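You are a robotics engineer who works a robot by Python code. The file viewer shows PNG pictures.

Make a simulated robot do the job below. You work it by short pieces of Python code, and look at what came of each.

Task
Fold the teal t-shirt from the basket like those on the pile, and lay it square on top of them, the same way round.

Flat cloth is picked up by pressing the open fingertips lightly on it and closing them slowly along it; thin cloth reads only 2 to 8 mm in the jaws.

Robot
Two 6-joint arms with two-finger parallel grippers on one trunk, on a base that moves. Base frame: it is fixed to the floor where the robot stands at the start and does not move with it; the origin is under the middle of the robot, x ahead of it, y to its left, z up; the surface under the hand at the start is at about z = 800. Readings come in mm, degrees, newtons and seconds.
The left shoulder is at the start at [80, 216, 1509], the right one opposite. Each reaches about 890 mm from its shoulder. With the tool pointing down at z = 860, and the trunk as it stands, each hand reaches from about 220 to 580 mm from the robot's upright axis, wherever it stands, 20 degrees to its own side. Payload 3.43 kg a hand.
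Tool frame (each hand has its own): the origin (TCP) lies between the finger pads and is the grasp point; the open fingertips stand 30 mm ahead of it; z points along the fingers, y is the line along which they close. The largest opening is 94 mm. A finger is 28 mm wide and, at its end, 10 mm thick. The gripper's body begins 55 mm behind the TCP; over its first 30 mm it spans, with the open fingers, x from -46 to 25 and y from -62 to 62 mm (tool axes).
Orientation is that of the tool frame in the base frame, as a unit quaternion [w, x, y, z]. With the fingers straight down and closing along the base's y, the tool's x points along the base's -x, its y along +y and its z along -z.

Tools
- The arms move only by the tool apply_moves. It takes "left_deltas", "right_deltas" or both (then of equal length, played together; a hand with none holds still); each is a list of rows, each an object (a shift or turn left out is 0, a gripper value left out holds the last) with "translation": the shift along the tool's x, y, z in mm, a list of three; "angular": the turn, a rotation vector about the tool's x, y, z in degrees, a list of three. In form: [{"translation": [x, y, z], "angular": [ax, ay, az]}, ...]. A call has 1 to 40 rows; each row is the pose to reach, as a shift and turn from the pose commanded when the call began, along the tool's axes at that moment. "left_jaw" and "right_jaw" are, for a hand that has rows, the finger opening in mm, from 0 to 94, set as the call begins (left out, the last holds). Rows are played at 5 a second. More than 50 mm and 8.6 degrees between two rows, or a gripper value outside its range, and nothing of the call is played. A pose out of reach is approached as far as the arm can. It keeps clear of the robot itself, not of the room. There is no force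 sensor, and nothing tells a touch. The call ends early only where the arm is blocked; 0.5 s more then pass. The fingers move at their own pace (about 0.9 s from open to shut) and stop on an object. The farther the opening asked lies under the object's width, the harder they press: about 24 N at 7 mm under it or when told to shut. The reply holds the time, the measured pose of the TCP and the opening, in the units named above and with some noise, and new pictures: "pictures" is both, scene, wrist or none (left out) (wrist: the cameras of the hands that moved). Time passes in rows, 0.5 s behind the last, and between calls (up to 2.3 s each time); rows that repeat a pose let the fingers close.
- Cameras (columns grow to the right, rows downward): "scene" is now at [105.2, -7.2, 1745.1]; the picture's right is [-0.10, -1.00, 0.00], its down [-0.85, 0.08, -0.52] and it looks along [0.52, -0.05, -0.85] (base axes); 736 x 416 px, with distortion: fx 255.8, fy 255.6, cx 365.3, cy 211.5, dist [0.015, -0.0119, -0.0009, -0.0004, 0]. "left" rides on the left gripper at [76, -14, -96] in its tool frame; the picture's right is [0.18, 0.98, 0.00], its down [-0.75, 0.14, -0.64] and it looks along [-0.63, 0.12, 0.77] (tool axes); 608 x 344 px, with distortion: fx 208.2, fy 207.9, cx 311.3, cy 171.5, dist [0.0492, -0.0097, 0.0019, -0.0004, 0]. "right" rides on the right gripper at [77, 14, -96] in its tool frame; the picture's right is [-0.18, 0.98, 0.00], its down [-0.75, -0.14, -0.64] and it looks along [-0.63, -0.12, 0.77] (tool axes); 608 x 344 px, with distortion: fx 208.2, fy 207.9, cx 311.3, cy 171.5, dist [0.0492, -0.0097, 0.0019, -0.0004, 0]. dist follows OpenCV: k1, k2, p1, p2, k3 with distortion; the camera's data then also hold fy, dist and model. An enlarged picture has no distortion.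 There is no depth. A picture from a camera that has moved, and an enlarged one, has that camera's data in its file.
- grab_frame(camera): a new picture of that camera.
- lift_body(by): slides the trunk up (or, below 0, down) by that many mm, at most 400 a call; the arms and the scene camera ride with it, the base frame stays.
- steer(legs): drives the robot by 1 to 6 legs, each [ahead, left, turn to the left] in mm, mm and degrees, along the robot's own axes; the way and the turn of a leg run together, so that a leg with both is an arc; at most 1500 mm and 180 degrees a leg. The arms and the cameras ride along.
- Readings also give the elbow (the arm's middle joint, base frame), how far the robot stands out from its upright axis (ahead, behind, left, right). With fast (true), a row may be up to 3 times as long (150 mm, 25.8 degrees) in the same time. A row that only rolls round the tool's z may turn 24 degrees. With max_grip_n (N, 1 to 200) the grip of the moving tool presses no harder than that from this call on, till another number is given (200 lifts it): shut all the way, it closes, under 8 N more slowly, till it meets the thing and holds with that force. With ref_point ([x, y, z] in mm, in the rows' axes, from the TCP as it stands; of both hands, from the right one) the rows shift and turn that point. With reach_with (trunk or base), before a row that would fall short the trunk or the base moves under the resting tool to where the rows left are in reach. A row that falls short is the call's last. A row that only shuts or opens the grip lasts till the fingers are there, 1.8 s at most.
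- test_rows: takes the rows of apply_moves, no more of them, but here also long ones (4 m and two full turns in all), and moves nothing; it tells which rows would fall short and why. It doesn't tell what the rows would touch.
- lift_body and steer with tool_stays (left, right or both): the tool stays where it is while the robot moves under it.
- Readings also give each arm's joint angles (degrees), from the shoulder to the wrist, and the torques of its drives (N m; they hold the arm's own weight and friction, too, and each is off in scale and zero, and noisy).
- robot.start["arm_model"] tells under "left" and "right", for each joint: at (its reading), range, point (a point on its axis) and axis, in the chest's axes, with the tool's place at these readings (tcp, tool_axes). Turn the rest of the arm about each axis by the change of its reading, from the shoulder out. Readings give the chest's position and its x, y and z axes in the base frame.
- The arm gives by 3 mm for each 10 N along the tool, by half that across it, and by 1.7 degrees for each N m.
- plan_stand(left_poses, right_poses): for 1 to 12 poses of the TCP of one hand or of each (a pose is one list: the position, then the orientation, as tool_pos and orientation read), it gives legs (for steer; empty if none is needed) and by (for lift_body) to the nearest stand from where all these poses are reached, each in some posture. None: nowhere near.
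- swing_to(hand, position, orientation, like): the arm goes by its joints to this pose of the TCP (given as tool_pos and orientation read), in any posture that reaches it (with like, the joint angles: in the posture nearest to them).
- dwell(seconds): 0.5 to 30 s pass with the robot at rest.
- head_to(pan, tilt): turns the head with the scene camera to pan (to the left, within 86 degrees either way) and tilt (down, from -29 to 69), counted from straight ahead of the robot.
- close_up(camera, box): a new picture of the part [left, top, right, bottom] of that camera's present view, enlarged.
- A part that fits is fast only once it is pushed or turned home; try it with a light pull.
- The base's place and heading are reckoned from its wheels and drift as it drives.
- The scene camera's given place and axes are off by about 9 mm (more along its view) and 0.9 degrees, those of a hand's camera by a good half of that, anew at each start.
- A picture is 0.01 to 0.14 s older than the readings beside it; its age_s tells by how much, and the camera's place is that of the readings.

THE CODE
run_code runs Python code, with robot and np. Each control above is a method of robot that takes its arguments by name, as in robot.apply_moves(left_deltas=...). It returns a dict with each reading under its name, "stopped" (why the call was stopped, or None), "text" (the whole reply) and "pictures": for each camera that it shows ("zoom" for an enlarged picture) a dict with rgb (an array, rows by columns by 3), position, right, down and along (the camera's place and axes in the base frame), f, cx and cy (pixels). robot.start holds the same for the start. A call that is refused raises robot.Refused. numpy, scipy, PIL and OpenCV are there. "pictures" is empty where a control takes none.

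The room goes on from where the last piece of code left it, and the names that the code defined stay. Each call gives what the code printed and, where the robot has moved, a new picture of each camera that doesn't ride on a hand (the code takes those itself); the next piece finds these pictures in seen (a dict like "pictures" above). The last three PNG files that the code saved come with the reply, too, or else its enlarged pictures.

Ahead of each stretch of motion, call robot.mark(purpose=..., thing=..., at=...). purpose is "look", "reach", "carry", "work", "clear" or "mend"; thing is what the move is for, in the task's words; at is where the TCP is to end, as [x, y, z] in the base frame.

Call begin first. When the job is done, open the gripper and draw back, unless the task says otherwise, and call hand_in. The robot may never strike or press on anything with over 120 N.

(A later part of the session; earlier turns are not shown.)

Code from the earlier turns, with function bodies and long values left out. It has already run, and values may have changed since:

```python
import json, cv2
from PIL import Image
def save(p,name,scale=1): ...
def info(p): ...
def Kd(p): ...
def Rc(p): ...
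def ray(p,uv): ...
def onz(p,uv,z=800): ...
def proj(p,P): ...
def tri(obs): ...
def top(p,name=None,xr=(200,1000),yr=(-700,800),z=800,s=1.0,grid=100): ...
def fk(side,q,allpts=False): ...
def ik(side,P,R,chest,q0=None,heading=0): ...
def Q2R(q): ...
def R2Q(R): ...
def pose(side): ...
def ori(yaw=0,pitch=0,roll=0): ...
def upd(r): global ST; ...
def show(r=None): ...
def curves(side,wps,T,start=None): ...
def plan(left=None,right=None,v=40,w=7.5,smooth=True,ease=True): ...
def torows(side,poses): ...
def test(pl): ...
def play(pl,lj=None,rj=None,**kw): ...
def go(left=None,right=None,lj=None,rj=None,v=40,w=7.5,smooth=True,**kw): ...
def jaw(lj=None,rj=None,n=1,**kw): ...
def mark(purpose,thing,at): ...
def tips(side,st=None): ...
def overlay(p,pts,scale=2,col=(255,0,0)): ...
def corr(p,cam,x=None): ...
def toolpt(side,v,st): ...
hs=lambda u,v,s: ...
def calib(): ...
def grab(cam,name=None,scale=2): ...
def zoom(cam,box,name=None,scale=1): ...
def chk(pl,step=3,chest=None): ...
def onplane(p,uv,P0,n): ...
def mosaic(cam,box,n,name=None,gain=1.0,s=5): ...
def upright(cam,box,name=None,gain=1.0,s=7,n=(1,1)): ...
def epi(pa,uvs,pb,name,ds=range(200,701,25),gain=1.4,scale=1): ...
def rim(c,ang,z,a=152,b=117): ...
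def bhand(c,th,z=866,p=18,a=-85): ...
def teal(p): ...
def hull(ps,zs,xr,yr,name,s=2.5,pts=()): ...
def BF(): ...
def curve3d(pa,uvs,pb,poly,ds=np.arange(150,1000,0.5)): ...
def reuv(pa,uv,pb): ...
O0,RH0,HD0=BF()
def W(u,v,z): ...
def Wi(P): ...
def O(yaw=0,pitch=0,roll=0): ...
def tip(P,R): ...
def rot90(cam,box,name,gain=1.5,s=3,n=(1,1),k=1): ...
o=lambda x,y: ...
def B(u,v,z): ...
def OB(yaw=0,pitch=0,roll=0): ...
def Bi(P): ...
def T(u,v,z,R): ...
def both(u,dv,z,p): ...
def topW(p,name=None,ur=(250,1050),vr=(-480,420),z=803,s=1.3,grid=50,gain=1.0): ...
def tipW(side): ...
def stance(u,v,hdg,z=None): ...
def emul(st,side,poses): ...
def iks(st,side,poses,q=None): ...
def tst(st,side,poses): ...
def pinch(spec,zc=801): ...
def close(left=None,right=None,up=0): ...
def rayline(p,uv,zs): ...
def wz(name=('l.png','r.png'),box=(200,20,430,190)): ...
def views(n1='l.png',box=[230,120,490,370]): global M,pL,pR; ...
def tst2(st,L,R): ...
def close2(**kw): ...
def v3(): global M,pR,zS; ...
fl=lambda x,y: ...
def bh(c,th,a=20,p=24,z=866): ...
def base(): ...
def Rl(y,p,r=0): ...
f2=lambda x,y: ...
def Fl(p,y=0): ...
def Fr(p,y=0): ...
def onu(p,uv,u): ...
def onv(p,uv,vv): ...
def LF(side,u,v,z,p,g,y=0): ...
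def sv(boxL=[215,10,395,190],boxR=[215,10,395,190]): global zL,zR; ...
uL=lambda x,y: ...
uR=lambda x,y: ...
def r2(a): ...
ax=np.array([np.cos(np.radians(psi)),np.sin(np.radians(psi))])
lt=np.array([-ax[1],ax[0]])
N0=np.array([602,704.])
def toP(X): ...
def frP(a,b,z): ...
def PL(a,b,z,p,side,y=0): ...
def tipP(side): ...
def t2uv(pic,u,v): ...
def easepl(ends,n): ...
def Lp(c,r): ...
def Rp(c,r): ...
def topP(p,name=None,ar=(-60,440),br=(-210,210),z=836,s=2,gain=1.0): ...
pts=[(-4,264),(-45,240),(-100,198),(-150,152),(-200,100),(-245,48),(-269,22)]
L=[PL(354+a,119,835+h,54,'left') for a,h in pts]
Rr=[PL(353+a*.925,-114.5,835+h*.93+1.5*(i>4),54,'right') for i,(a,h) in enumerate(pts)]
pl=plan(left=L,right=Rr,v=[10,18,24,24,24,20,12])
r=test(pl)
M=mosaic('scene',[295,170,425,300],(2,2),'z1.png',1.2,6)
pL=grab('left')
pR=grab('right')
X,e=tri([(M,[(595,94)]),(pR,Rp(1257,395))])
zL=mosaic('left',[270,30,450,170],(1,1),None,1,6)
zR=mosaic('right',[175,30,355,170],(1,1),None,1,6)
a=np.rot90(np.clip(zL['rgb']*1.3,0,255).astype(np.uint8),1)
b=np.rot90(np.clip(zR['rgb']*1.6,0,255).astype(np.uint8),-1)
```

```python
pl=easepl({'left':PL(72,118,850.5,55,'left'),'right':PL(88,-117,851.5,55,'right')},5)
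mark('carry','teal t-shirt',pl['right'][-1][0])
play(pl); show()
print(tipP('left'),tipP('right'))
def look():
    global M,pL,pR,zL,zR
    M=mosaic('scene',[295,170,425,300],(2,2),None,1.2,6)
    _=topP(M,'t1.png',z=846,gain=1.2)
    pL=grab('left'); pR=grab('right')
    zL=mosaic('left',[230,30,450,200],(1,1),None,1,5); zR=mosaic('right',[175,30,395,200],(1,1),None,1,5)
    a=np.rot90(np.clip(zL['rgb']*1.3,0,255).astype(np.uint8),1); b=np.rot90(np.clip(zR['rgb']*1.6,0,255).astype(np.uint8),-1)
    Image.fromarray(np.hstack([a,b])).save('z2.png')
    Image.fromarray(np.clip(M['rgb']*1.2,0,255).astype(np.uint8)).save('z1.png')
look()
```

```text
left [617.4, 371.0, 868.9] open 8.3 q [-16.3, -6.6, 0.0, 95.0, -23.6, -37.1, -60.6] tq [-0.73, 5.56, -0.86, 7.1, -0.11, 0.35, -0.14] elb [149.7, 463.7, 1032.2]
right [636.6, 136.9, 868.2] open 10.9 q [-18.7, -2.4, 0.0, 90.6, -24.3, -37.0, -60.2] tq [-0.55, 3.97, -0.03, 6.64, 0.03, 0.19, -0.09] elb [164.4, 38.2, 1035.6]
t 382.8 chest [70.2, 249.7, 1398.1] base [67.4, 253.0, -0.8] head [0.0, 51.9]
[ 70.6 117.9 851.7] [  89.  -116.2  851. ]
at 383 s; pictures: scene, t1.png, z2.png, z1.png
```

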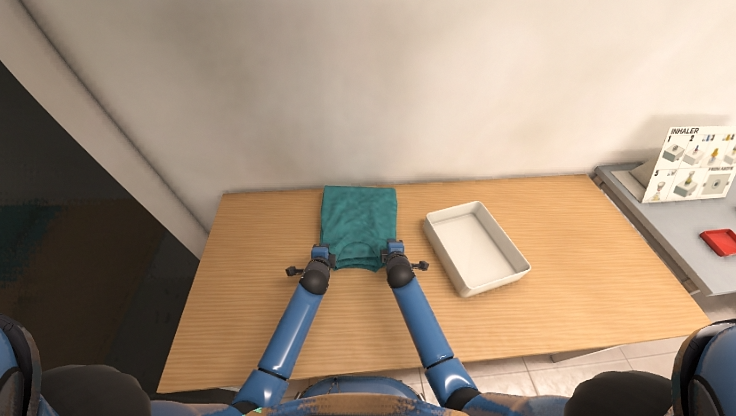

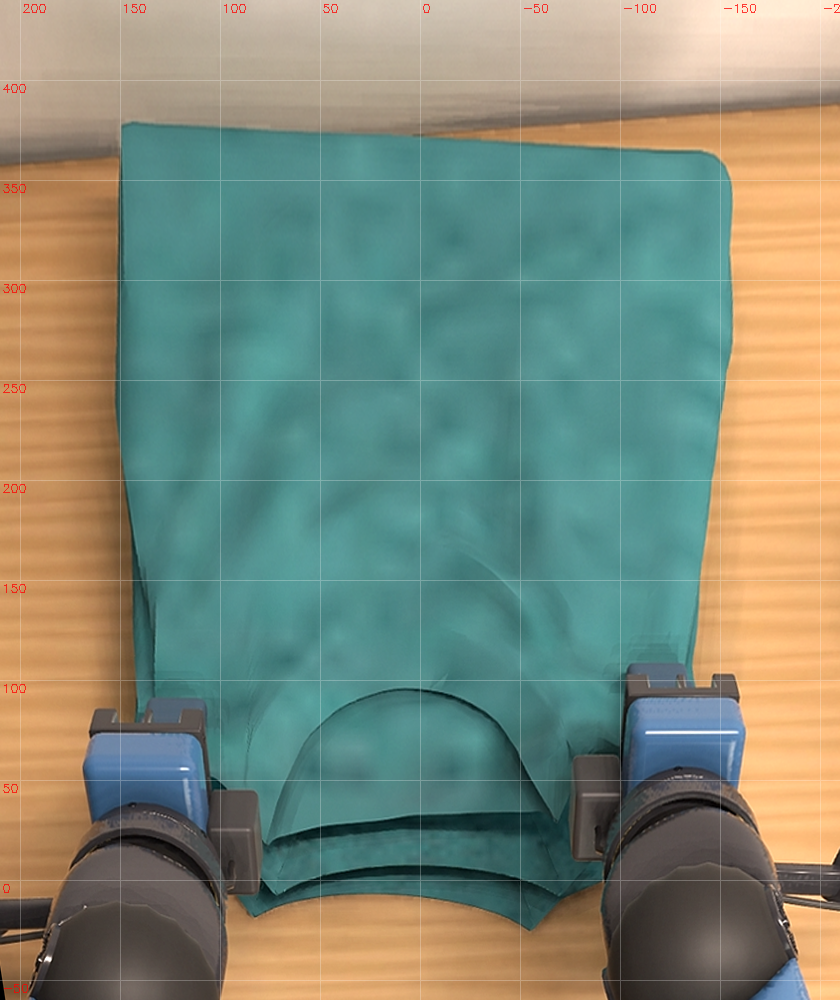

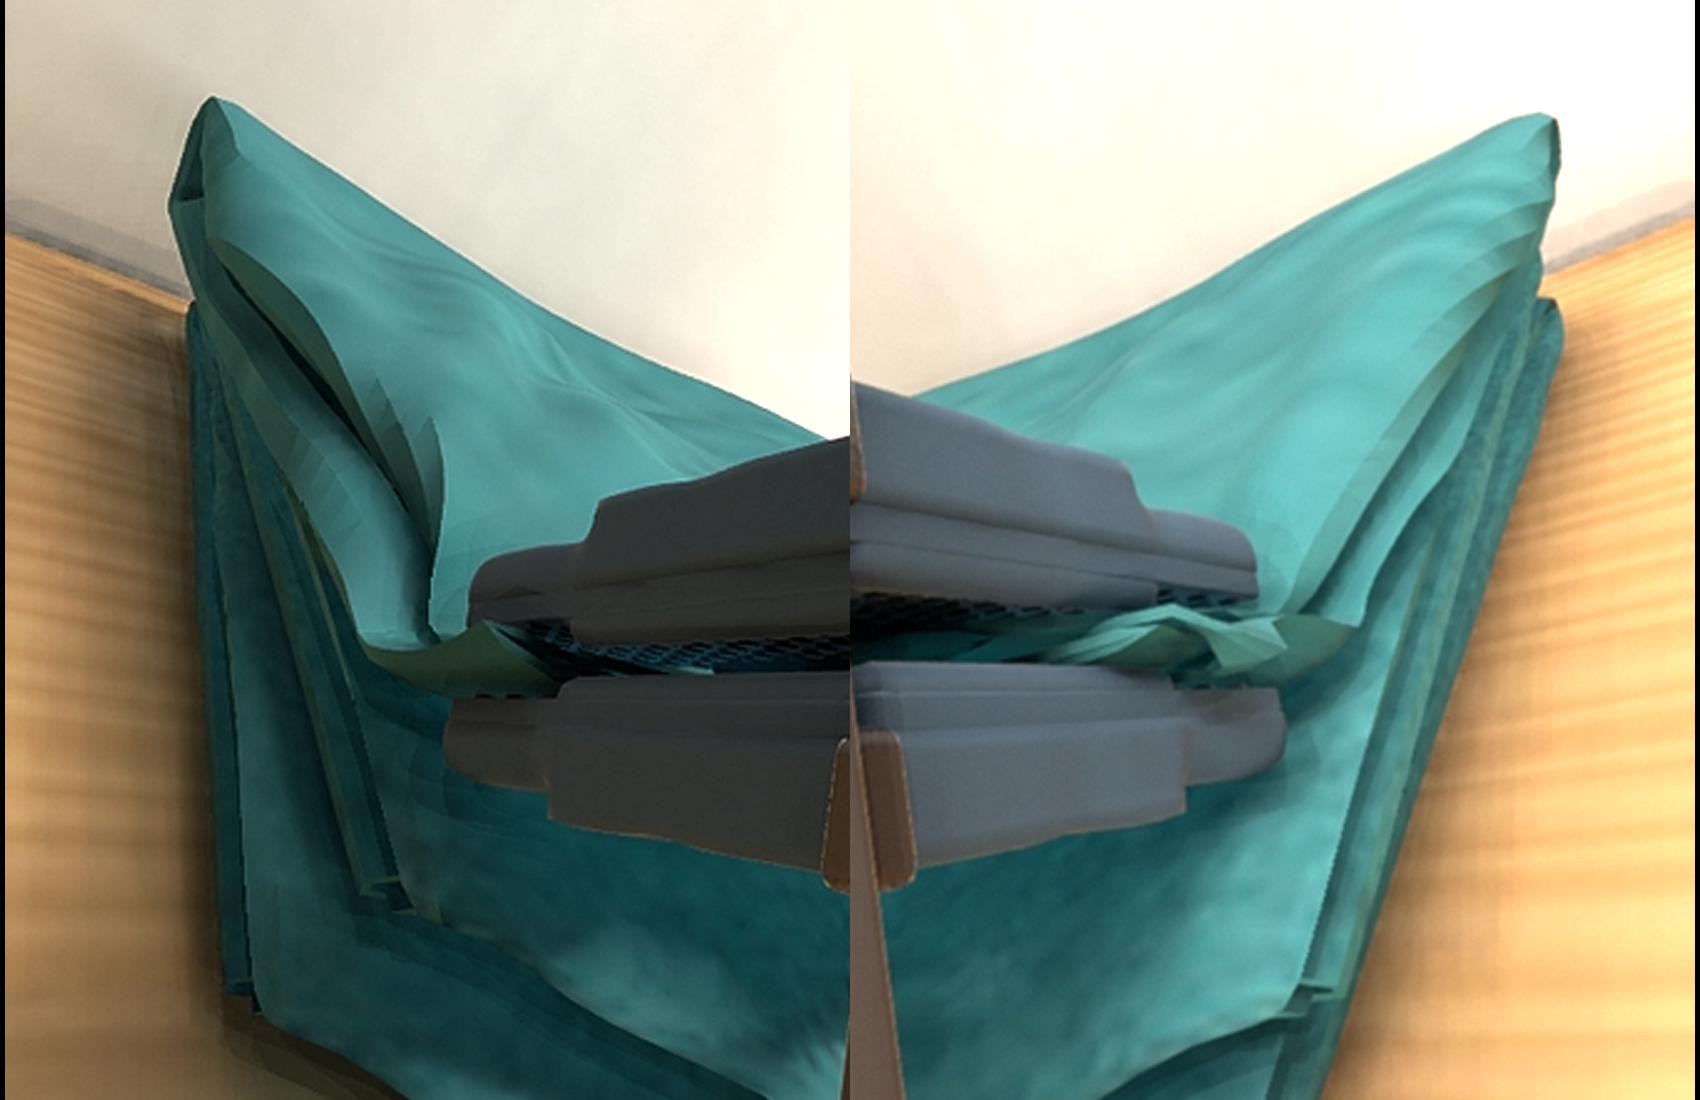

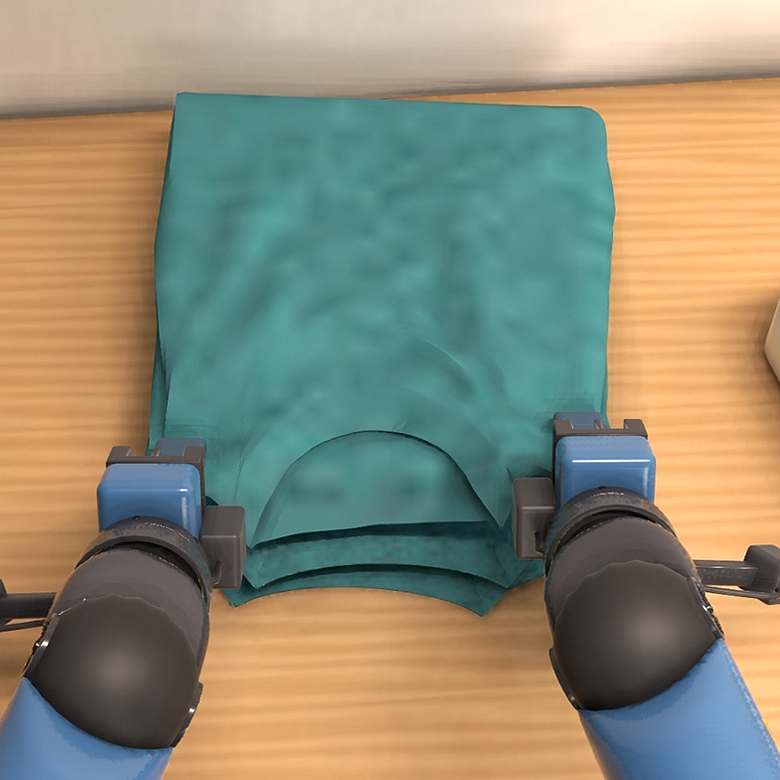

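```python
def zuv(z,c,r,side):
    H,Wd=z['rgb'].shape[:2]
    return [(Wd-1-r,c)] if side=='left' else [(r,H-1-(c-H))]
X,e=tri([(M,[(182,93)]),(zL,zuv(zL,213,97,'left'))]); print('FL top',toP(X),e)
X,e=tri([(M,[(596,109)]),(zR,zuv(zR,1548,114,'right'))]); print('FR top',toP(X),e)
l0=tipP('left'); r0=tipP('right')
steps=[(2,9),(2,9),(-3,10),(-14,12),(-30,15),(-48,19),(-66,24),(-84,31),(-100,40),(-108,46)]
pl={'left':[PL(l0[0]+a,l0[1],l0[2]+h,55,'left') for a,h in steps],'right':[PL(r0[0]+a,r0[1],r0[2]+h,55,'right') for a,h in steps]}
r=test(pl)
if 'every row' in r['text']:
    mark('clear','teal t-shirt',pl['right'][-1][0])
    play(pl,lj=28,rj=30); show()
print(tipP('left'),tipP('right'))
look()
```

```text
FL top [349.9 139.1 874.6] [1.0, 1.0]
FR top [ 348.5 -150.1  861. ] [1.9, 1.9]
10 rows: every row is in reach
left [509.1, 369.3, 913.4] open 28.1 q [-25.3, -23.1, 0.0, 116.6, -30.2, -45.8, -52.0] tq [0.0, 1.84, -0.83, 7.9, -0.31, 0.85, -0.16] elb [54.5, 511.1, 1050.7]
right [526.2, 134.4, 914.5] open 30.1 q [-26.3, -19.3, 0.0, 113.9, -28.6, -46.0, -54.1] tq [-0.12, 1.96, 0.14, 7.38, -0.35, 0.82, -0.04] elb [69.7, 1.2, 1041.6]
t 385.5 chest [70.3, 249.6, 1398.0] base [67.3, 253.0, -0.8] head [0.0, 51.9]
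[-37.7 116.5 896.1] [ -21.4 -118.1  897.3]
at 386 s; pictures: scene, t1.png, z2.png, z1.png
```

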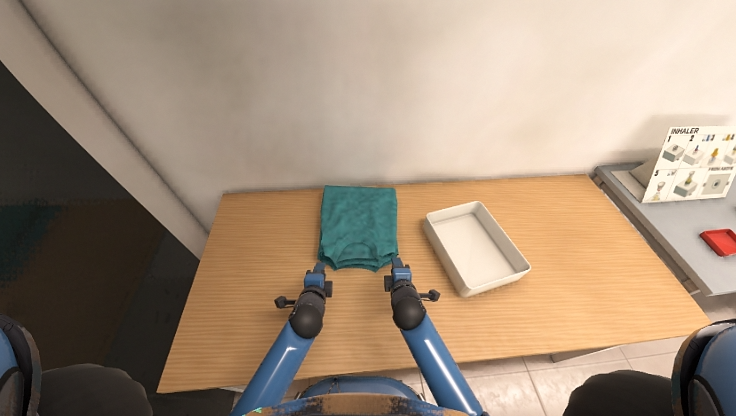

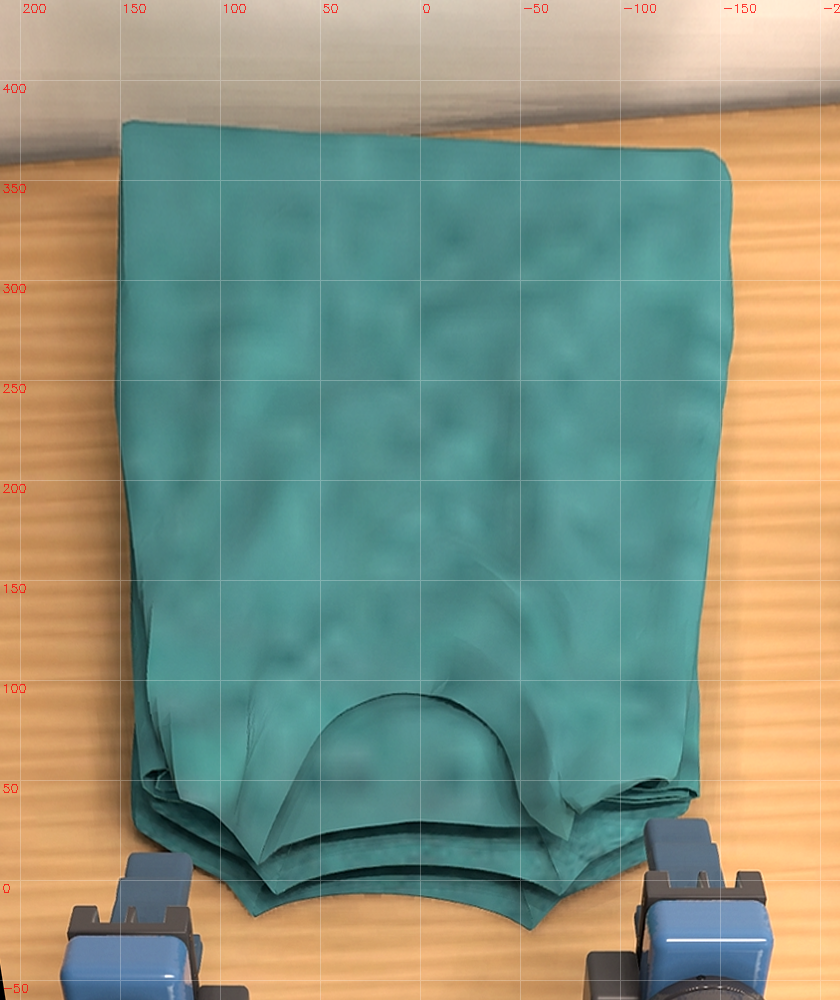

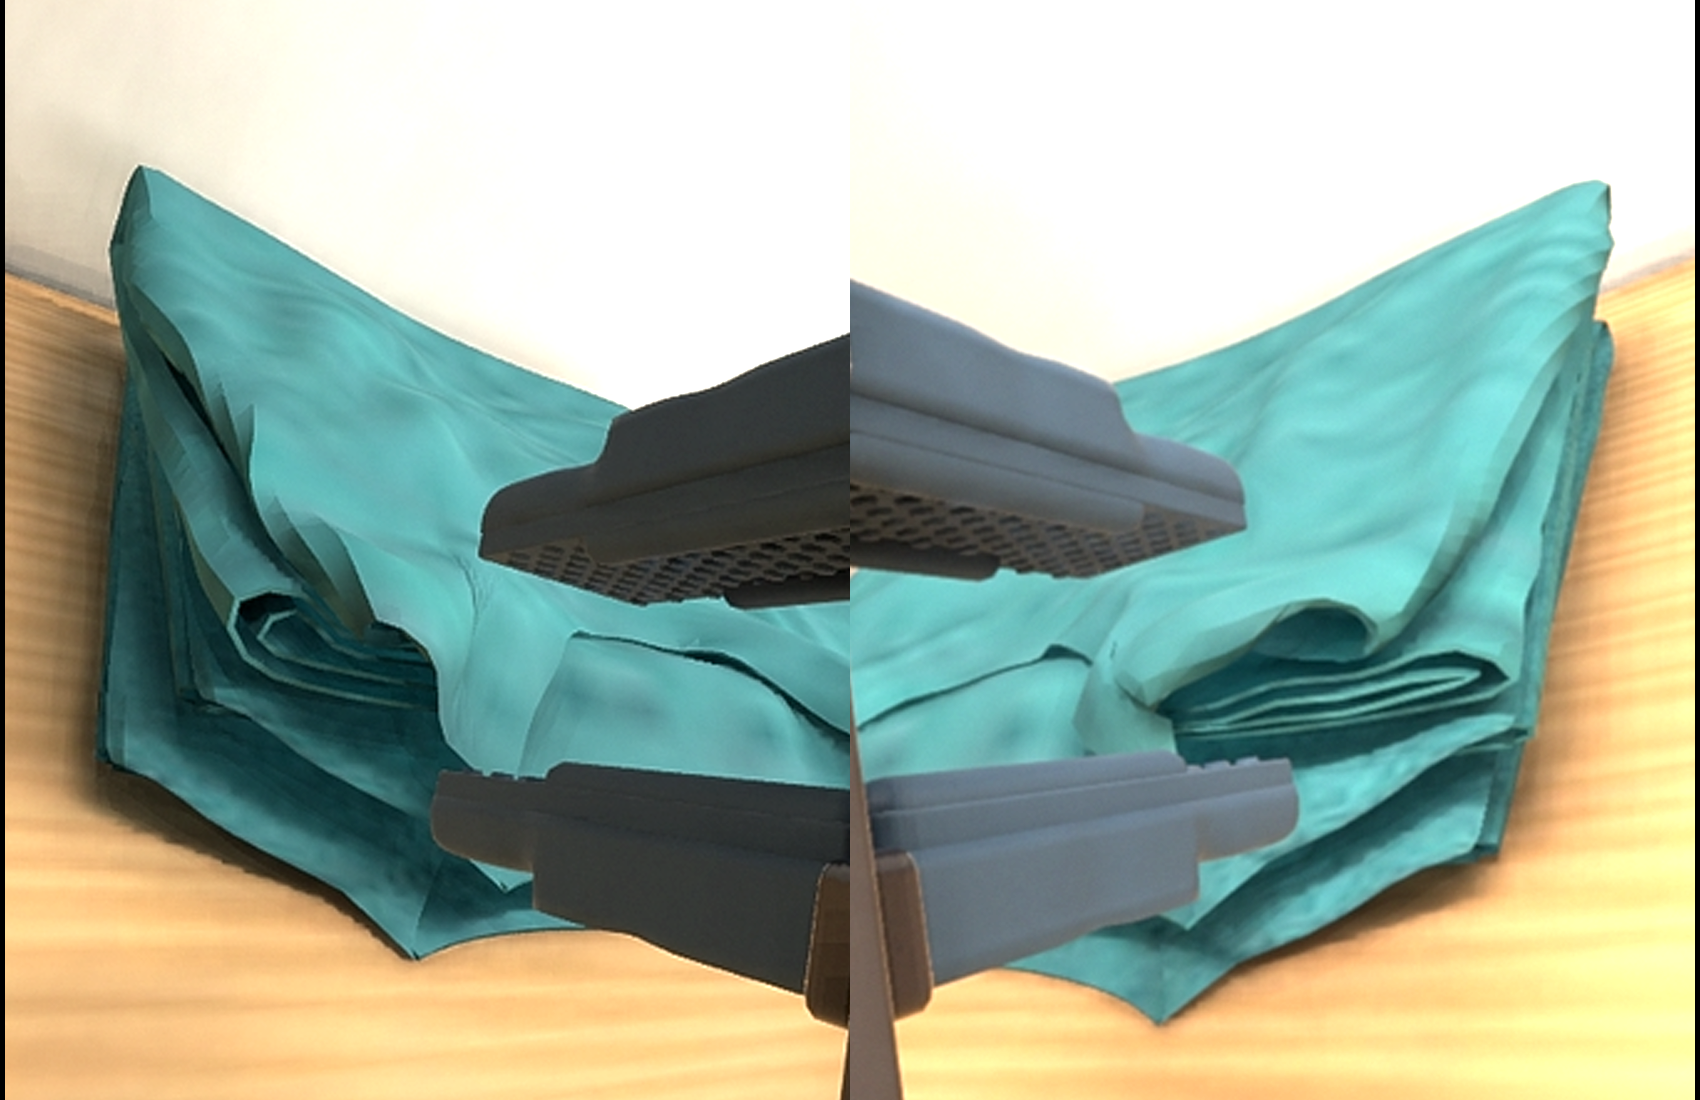

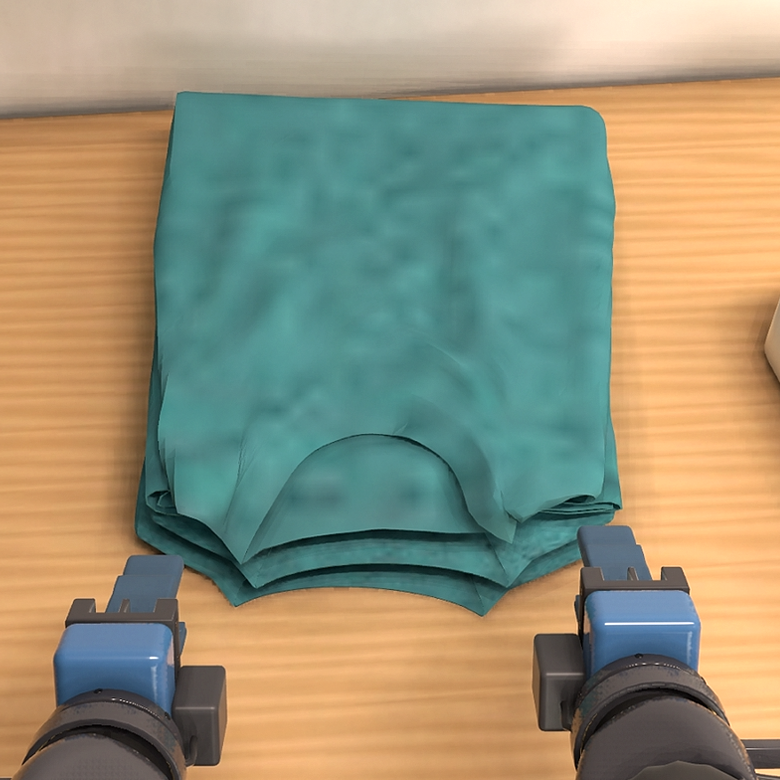

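```python
def Lz(c,r): return (zL,zuv(zL,c,r,'left'))
def Rz(c,r): return (zR,zuv(zR,c,r,'right'))
def Ms(c,r): return (M,[(c,r)])
for nm,obs in {'FL top':[Ms(182,93),Lz(141,166)],'FR top':[Ms(596,109),Rz(1603,182)],
 'hemL top':[Ms(152,494),Lz(236,598)],'hemR':[Ms(621,508),Rz(1511,682)],
 'shL':[Ms(178,511),Lz(373,622)],'shR':[Ms(602,492),Rz(1398,622)],
 'neckR':[Ms(513,543),Rz(1088,754)],'pile low neckL':[Ms(237,606),Lz(415,959)],'pile low neckR':[Ms(484,617),Rz(1162,1023)],'pile top neckL':[Ms(257,588),Lz(505,889)],'pile top neckR':[Ms(509,587),Rz(1188,929)]}.items():
    X,e=tri(obs); print(nm,toP(X),e)
zl=zoom('left',[370,35,450,115]); zr=zoom('right',[190,25,270,105])
a=np.rot90(np.clip(zl['rgb']*1.3,0,255).astype(np.uint8),1); b=np.rot90(np.clip(zr['rgb']*1.5,0,255).astype(np.uint8),-1)
print(a.shape,b.shape)
Image.fromarray(np.hstack([a,b])).resize((1600,800),Image.BICUBIC).save('z2.png')
pL=grab('left'); pR=grab('right')
Image.fromarray(np.hstack([np.rot90(pL['rgb'],1),np.rot90(pR['rgb'],-1)])).resize((1376,1216),Image.BICUBIC).save('l.png')
```

```text
FL top [351.5 139.3 873. ] [1.0, 1.0]
FR top [ 348.3 -149.5  861. ] [1.3, 1.3]
hemL top [ 49.2 134.7 852.9] [0.0, 0.0]
hemR [  45.  -140.3  841.2] [0.5, 0.5]
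shL [ 30.5 115.8 865.1] [1.2, 1.2]
shR [  44.6 -126.2  860.1] [0.5, 0.5]
neckR [  9.  -72.5 865.5] [0.9, 0.9]
pile low neckL [  2.8  86.7 800.9] [0.2, 0.2]
pile low neckR [ -2.8 -59.5 798.4] [1.0, 1.0]
pile top neckL [  4.4  73.5 821.2] [0.3, 0.3]
pile top neckR [  5.7 -73.3 819. ] [0.3, 0.3]
(608, 346, 3) (608, 346, 3)
at 386 s; pictures: z2.png, l.png
```

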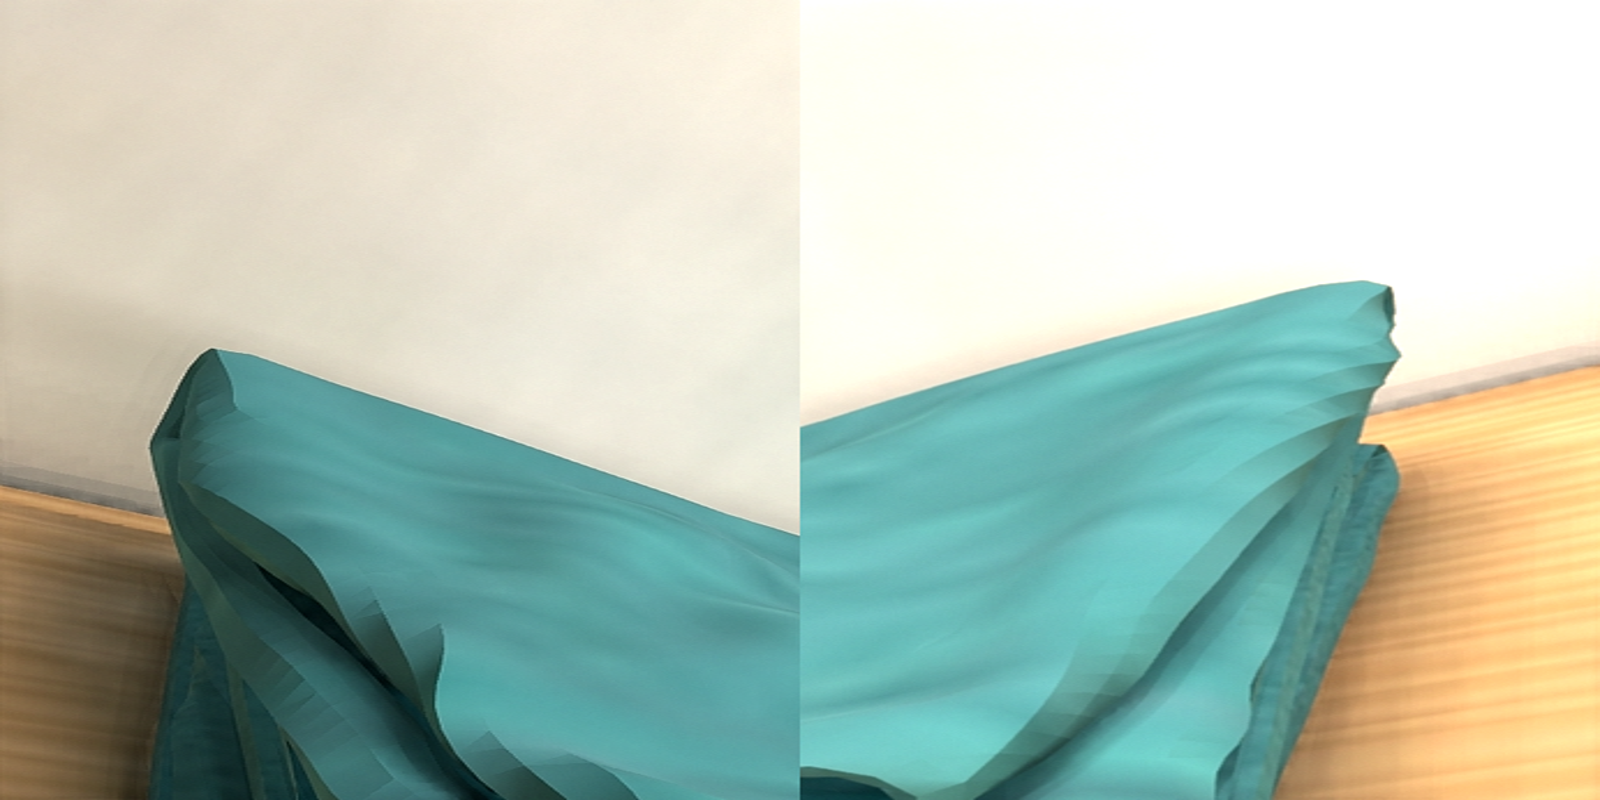

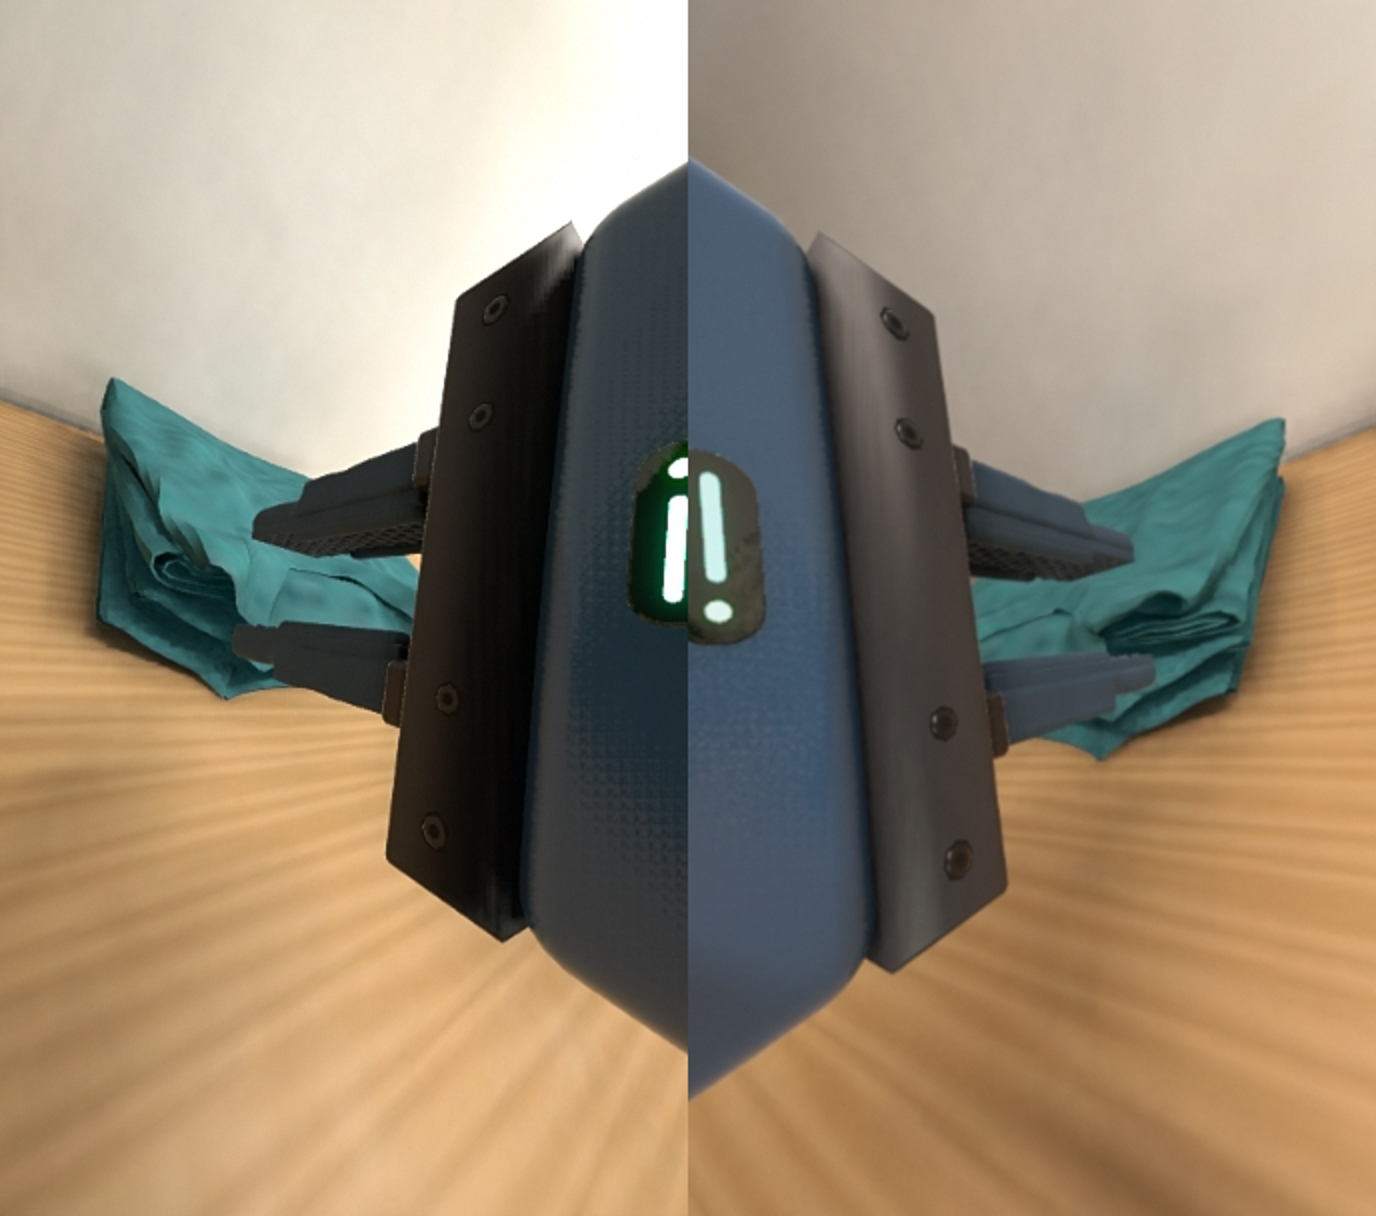

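```python
pl=easepl({'left':PL(-100,150,1020,55,'left'),'right':PL(-100,-150,1020,55,'right')},7)
r=test(pl); chk(pl,3)
if 'every row' in r['text']:
    mark('clear','teal t-shirt',pl['right'][-1][0])
    play(pl,lj=80,rj=80); show()
M=mosaic('scene',[295,170,425,300],(2,2),'z1.png',1.2,6)
_=topP(M,'t1.png',z=860,gain=1.2)
p=grab('scene')
im=overlay(p,rim((652,-158),16.7,885),2); Image.fromarray(im).save('s.png')
```

```text
7 rows: every row is in reach
left 0 [506. 371. 920.] [-25.8 -23.7   0.  117.9 -30.  -46.6 -52.2] 0.0 [  53.  514. 1051.]
left 3 [471. 390. 989.] [-25.7 -30.    0.  134.  -26.4 -55.2 -58.1] 0.0 [  19.  531. 1066.]
left 6 [ 447.  402. 1037.] [-25.6 -33.5   0.  144.5 -24.7 -61.4 -61.6] 0.0 [1.000e+00 5.390e+02 1.076e+03]
right 0 [522. 133. 921.] [-26.2 -20.1   0.  115.5 -28.2 -46.8 -54.7] 0.0 [  66.   -6. 1045.]
right 3 [478. 115. 990.] [-27.2 -27.4   0.  132.6 -25.7 -56.1 -59.2] 0.0 [  27.  -27. 1059.]
right 6 [ 448.  102. 1037.] [-28.2 -31.7   0.  143.6 -25.  -62.6 -61.4] 0.0 [   6.  -40. 1070.]
left [445.1, 403.0, 1037.5] open 80.4 q [-25.6, -33.9, 0.0, 144.8, -25.0, -61.3, -61.1] tq [-0.41, -1.19, -0.95, 7.59, -0.47, 0.97, -0.08] elb [-0.6, 540.7, 1076.5]
right [447.1, 103.3, 1037.9] open 79.7 q [-28.9, -31.1, 0.0, 143.7, -25.5, -63.5, -61.2] tq [-0.44, -0.59, -0.17, 7.36, -0.49, 0.96, 0.02] elb [8.8, -39.7, 1070.1]
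t 387.4 chest [70.0, 249.6, 1398.0] base [67.3, 253.0, -0.8] head [0.0, 51.9]
at 387 s; pictures: scene, z1.png, t1.png, s.png
```

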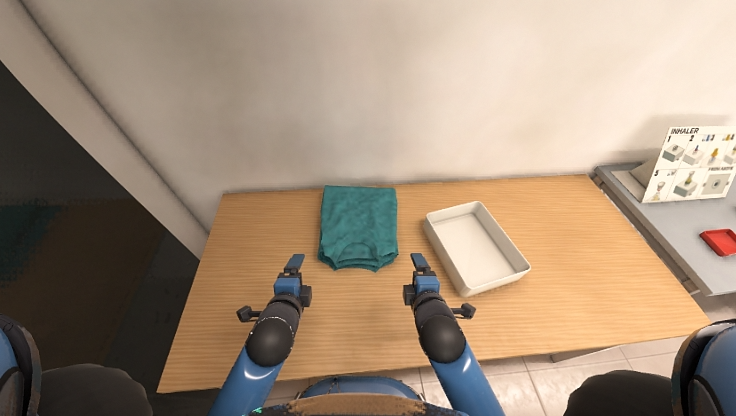

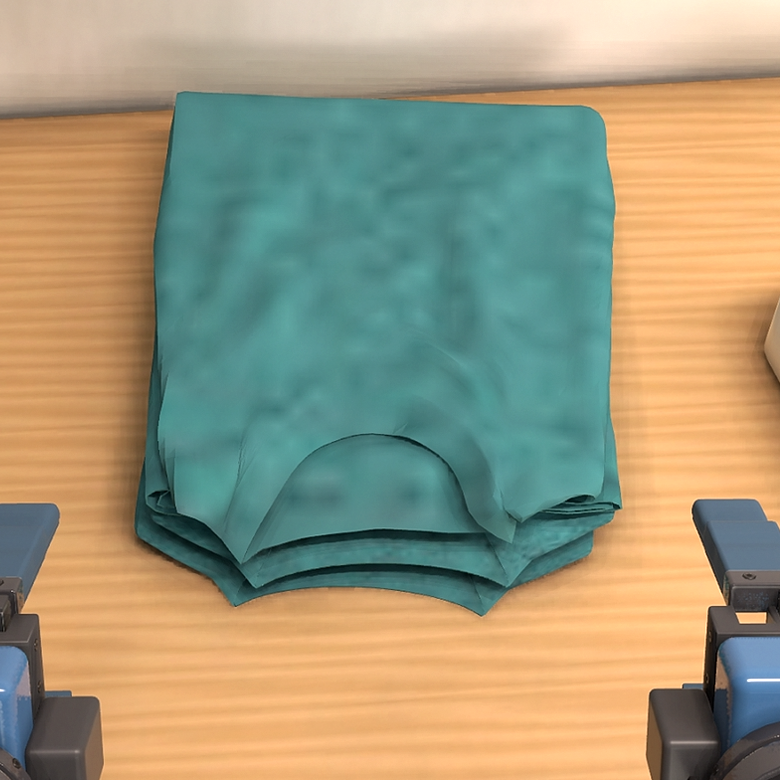

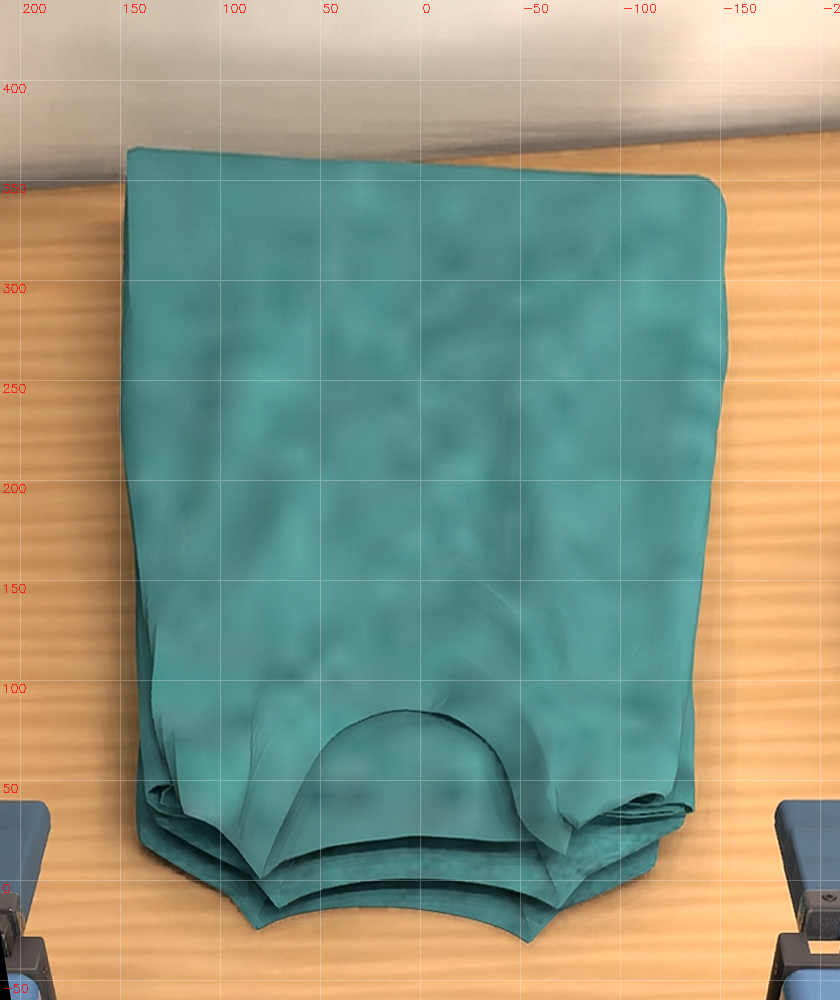

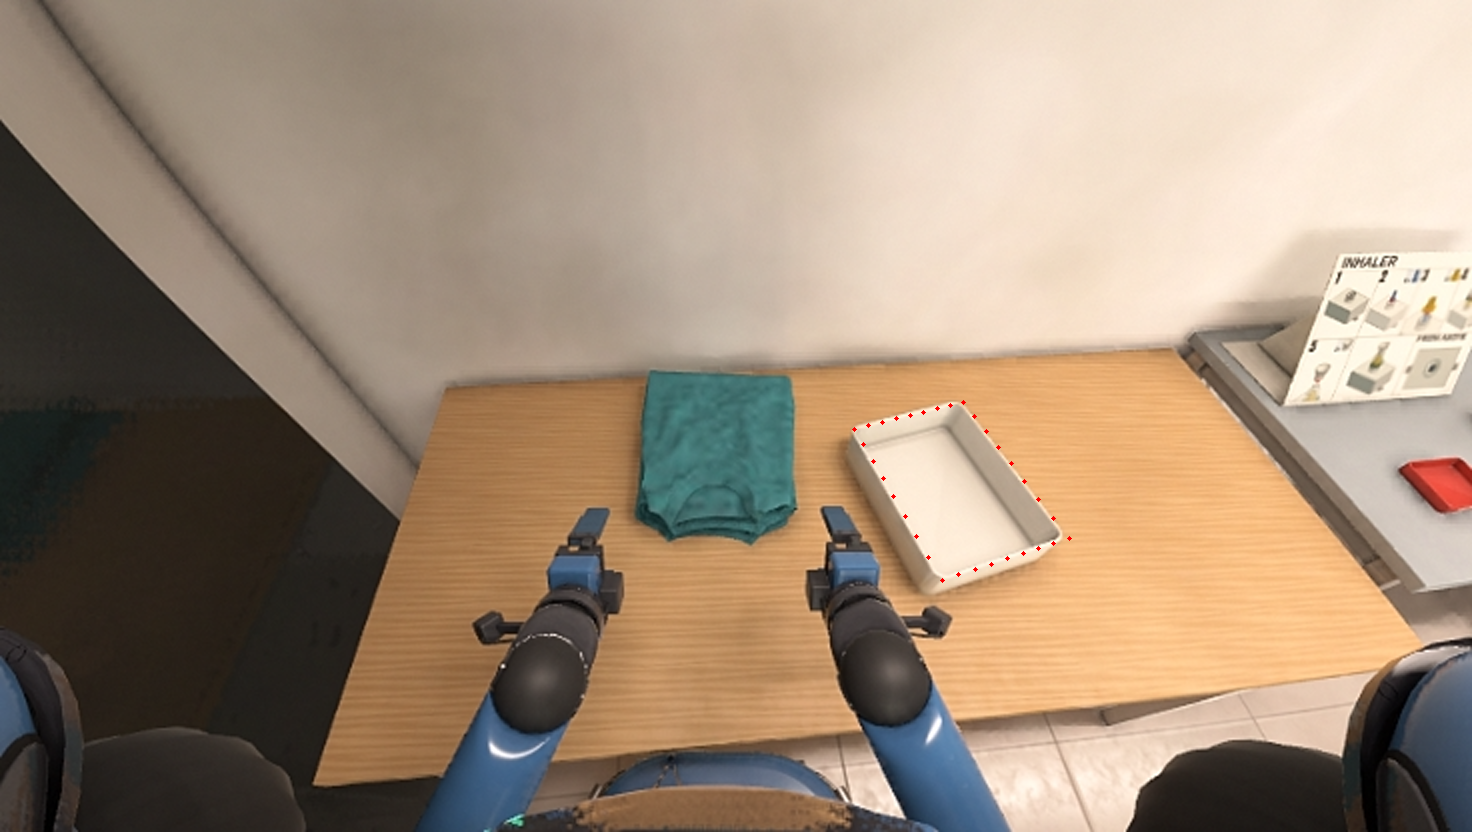

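Request:
hand_in()

```text
Handed in.
```

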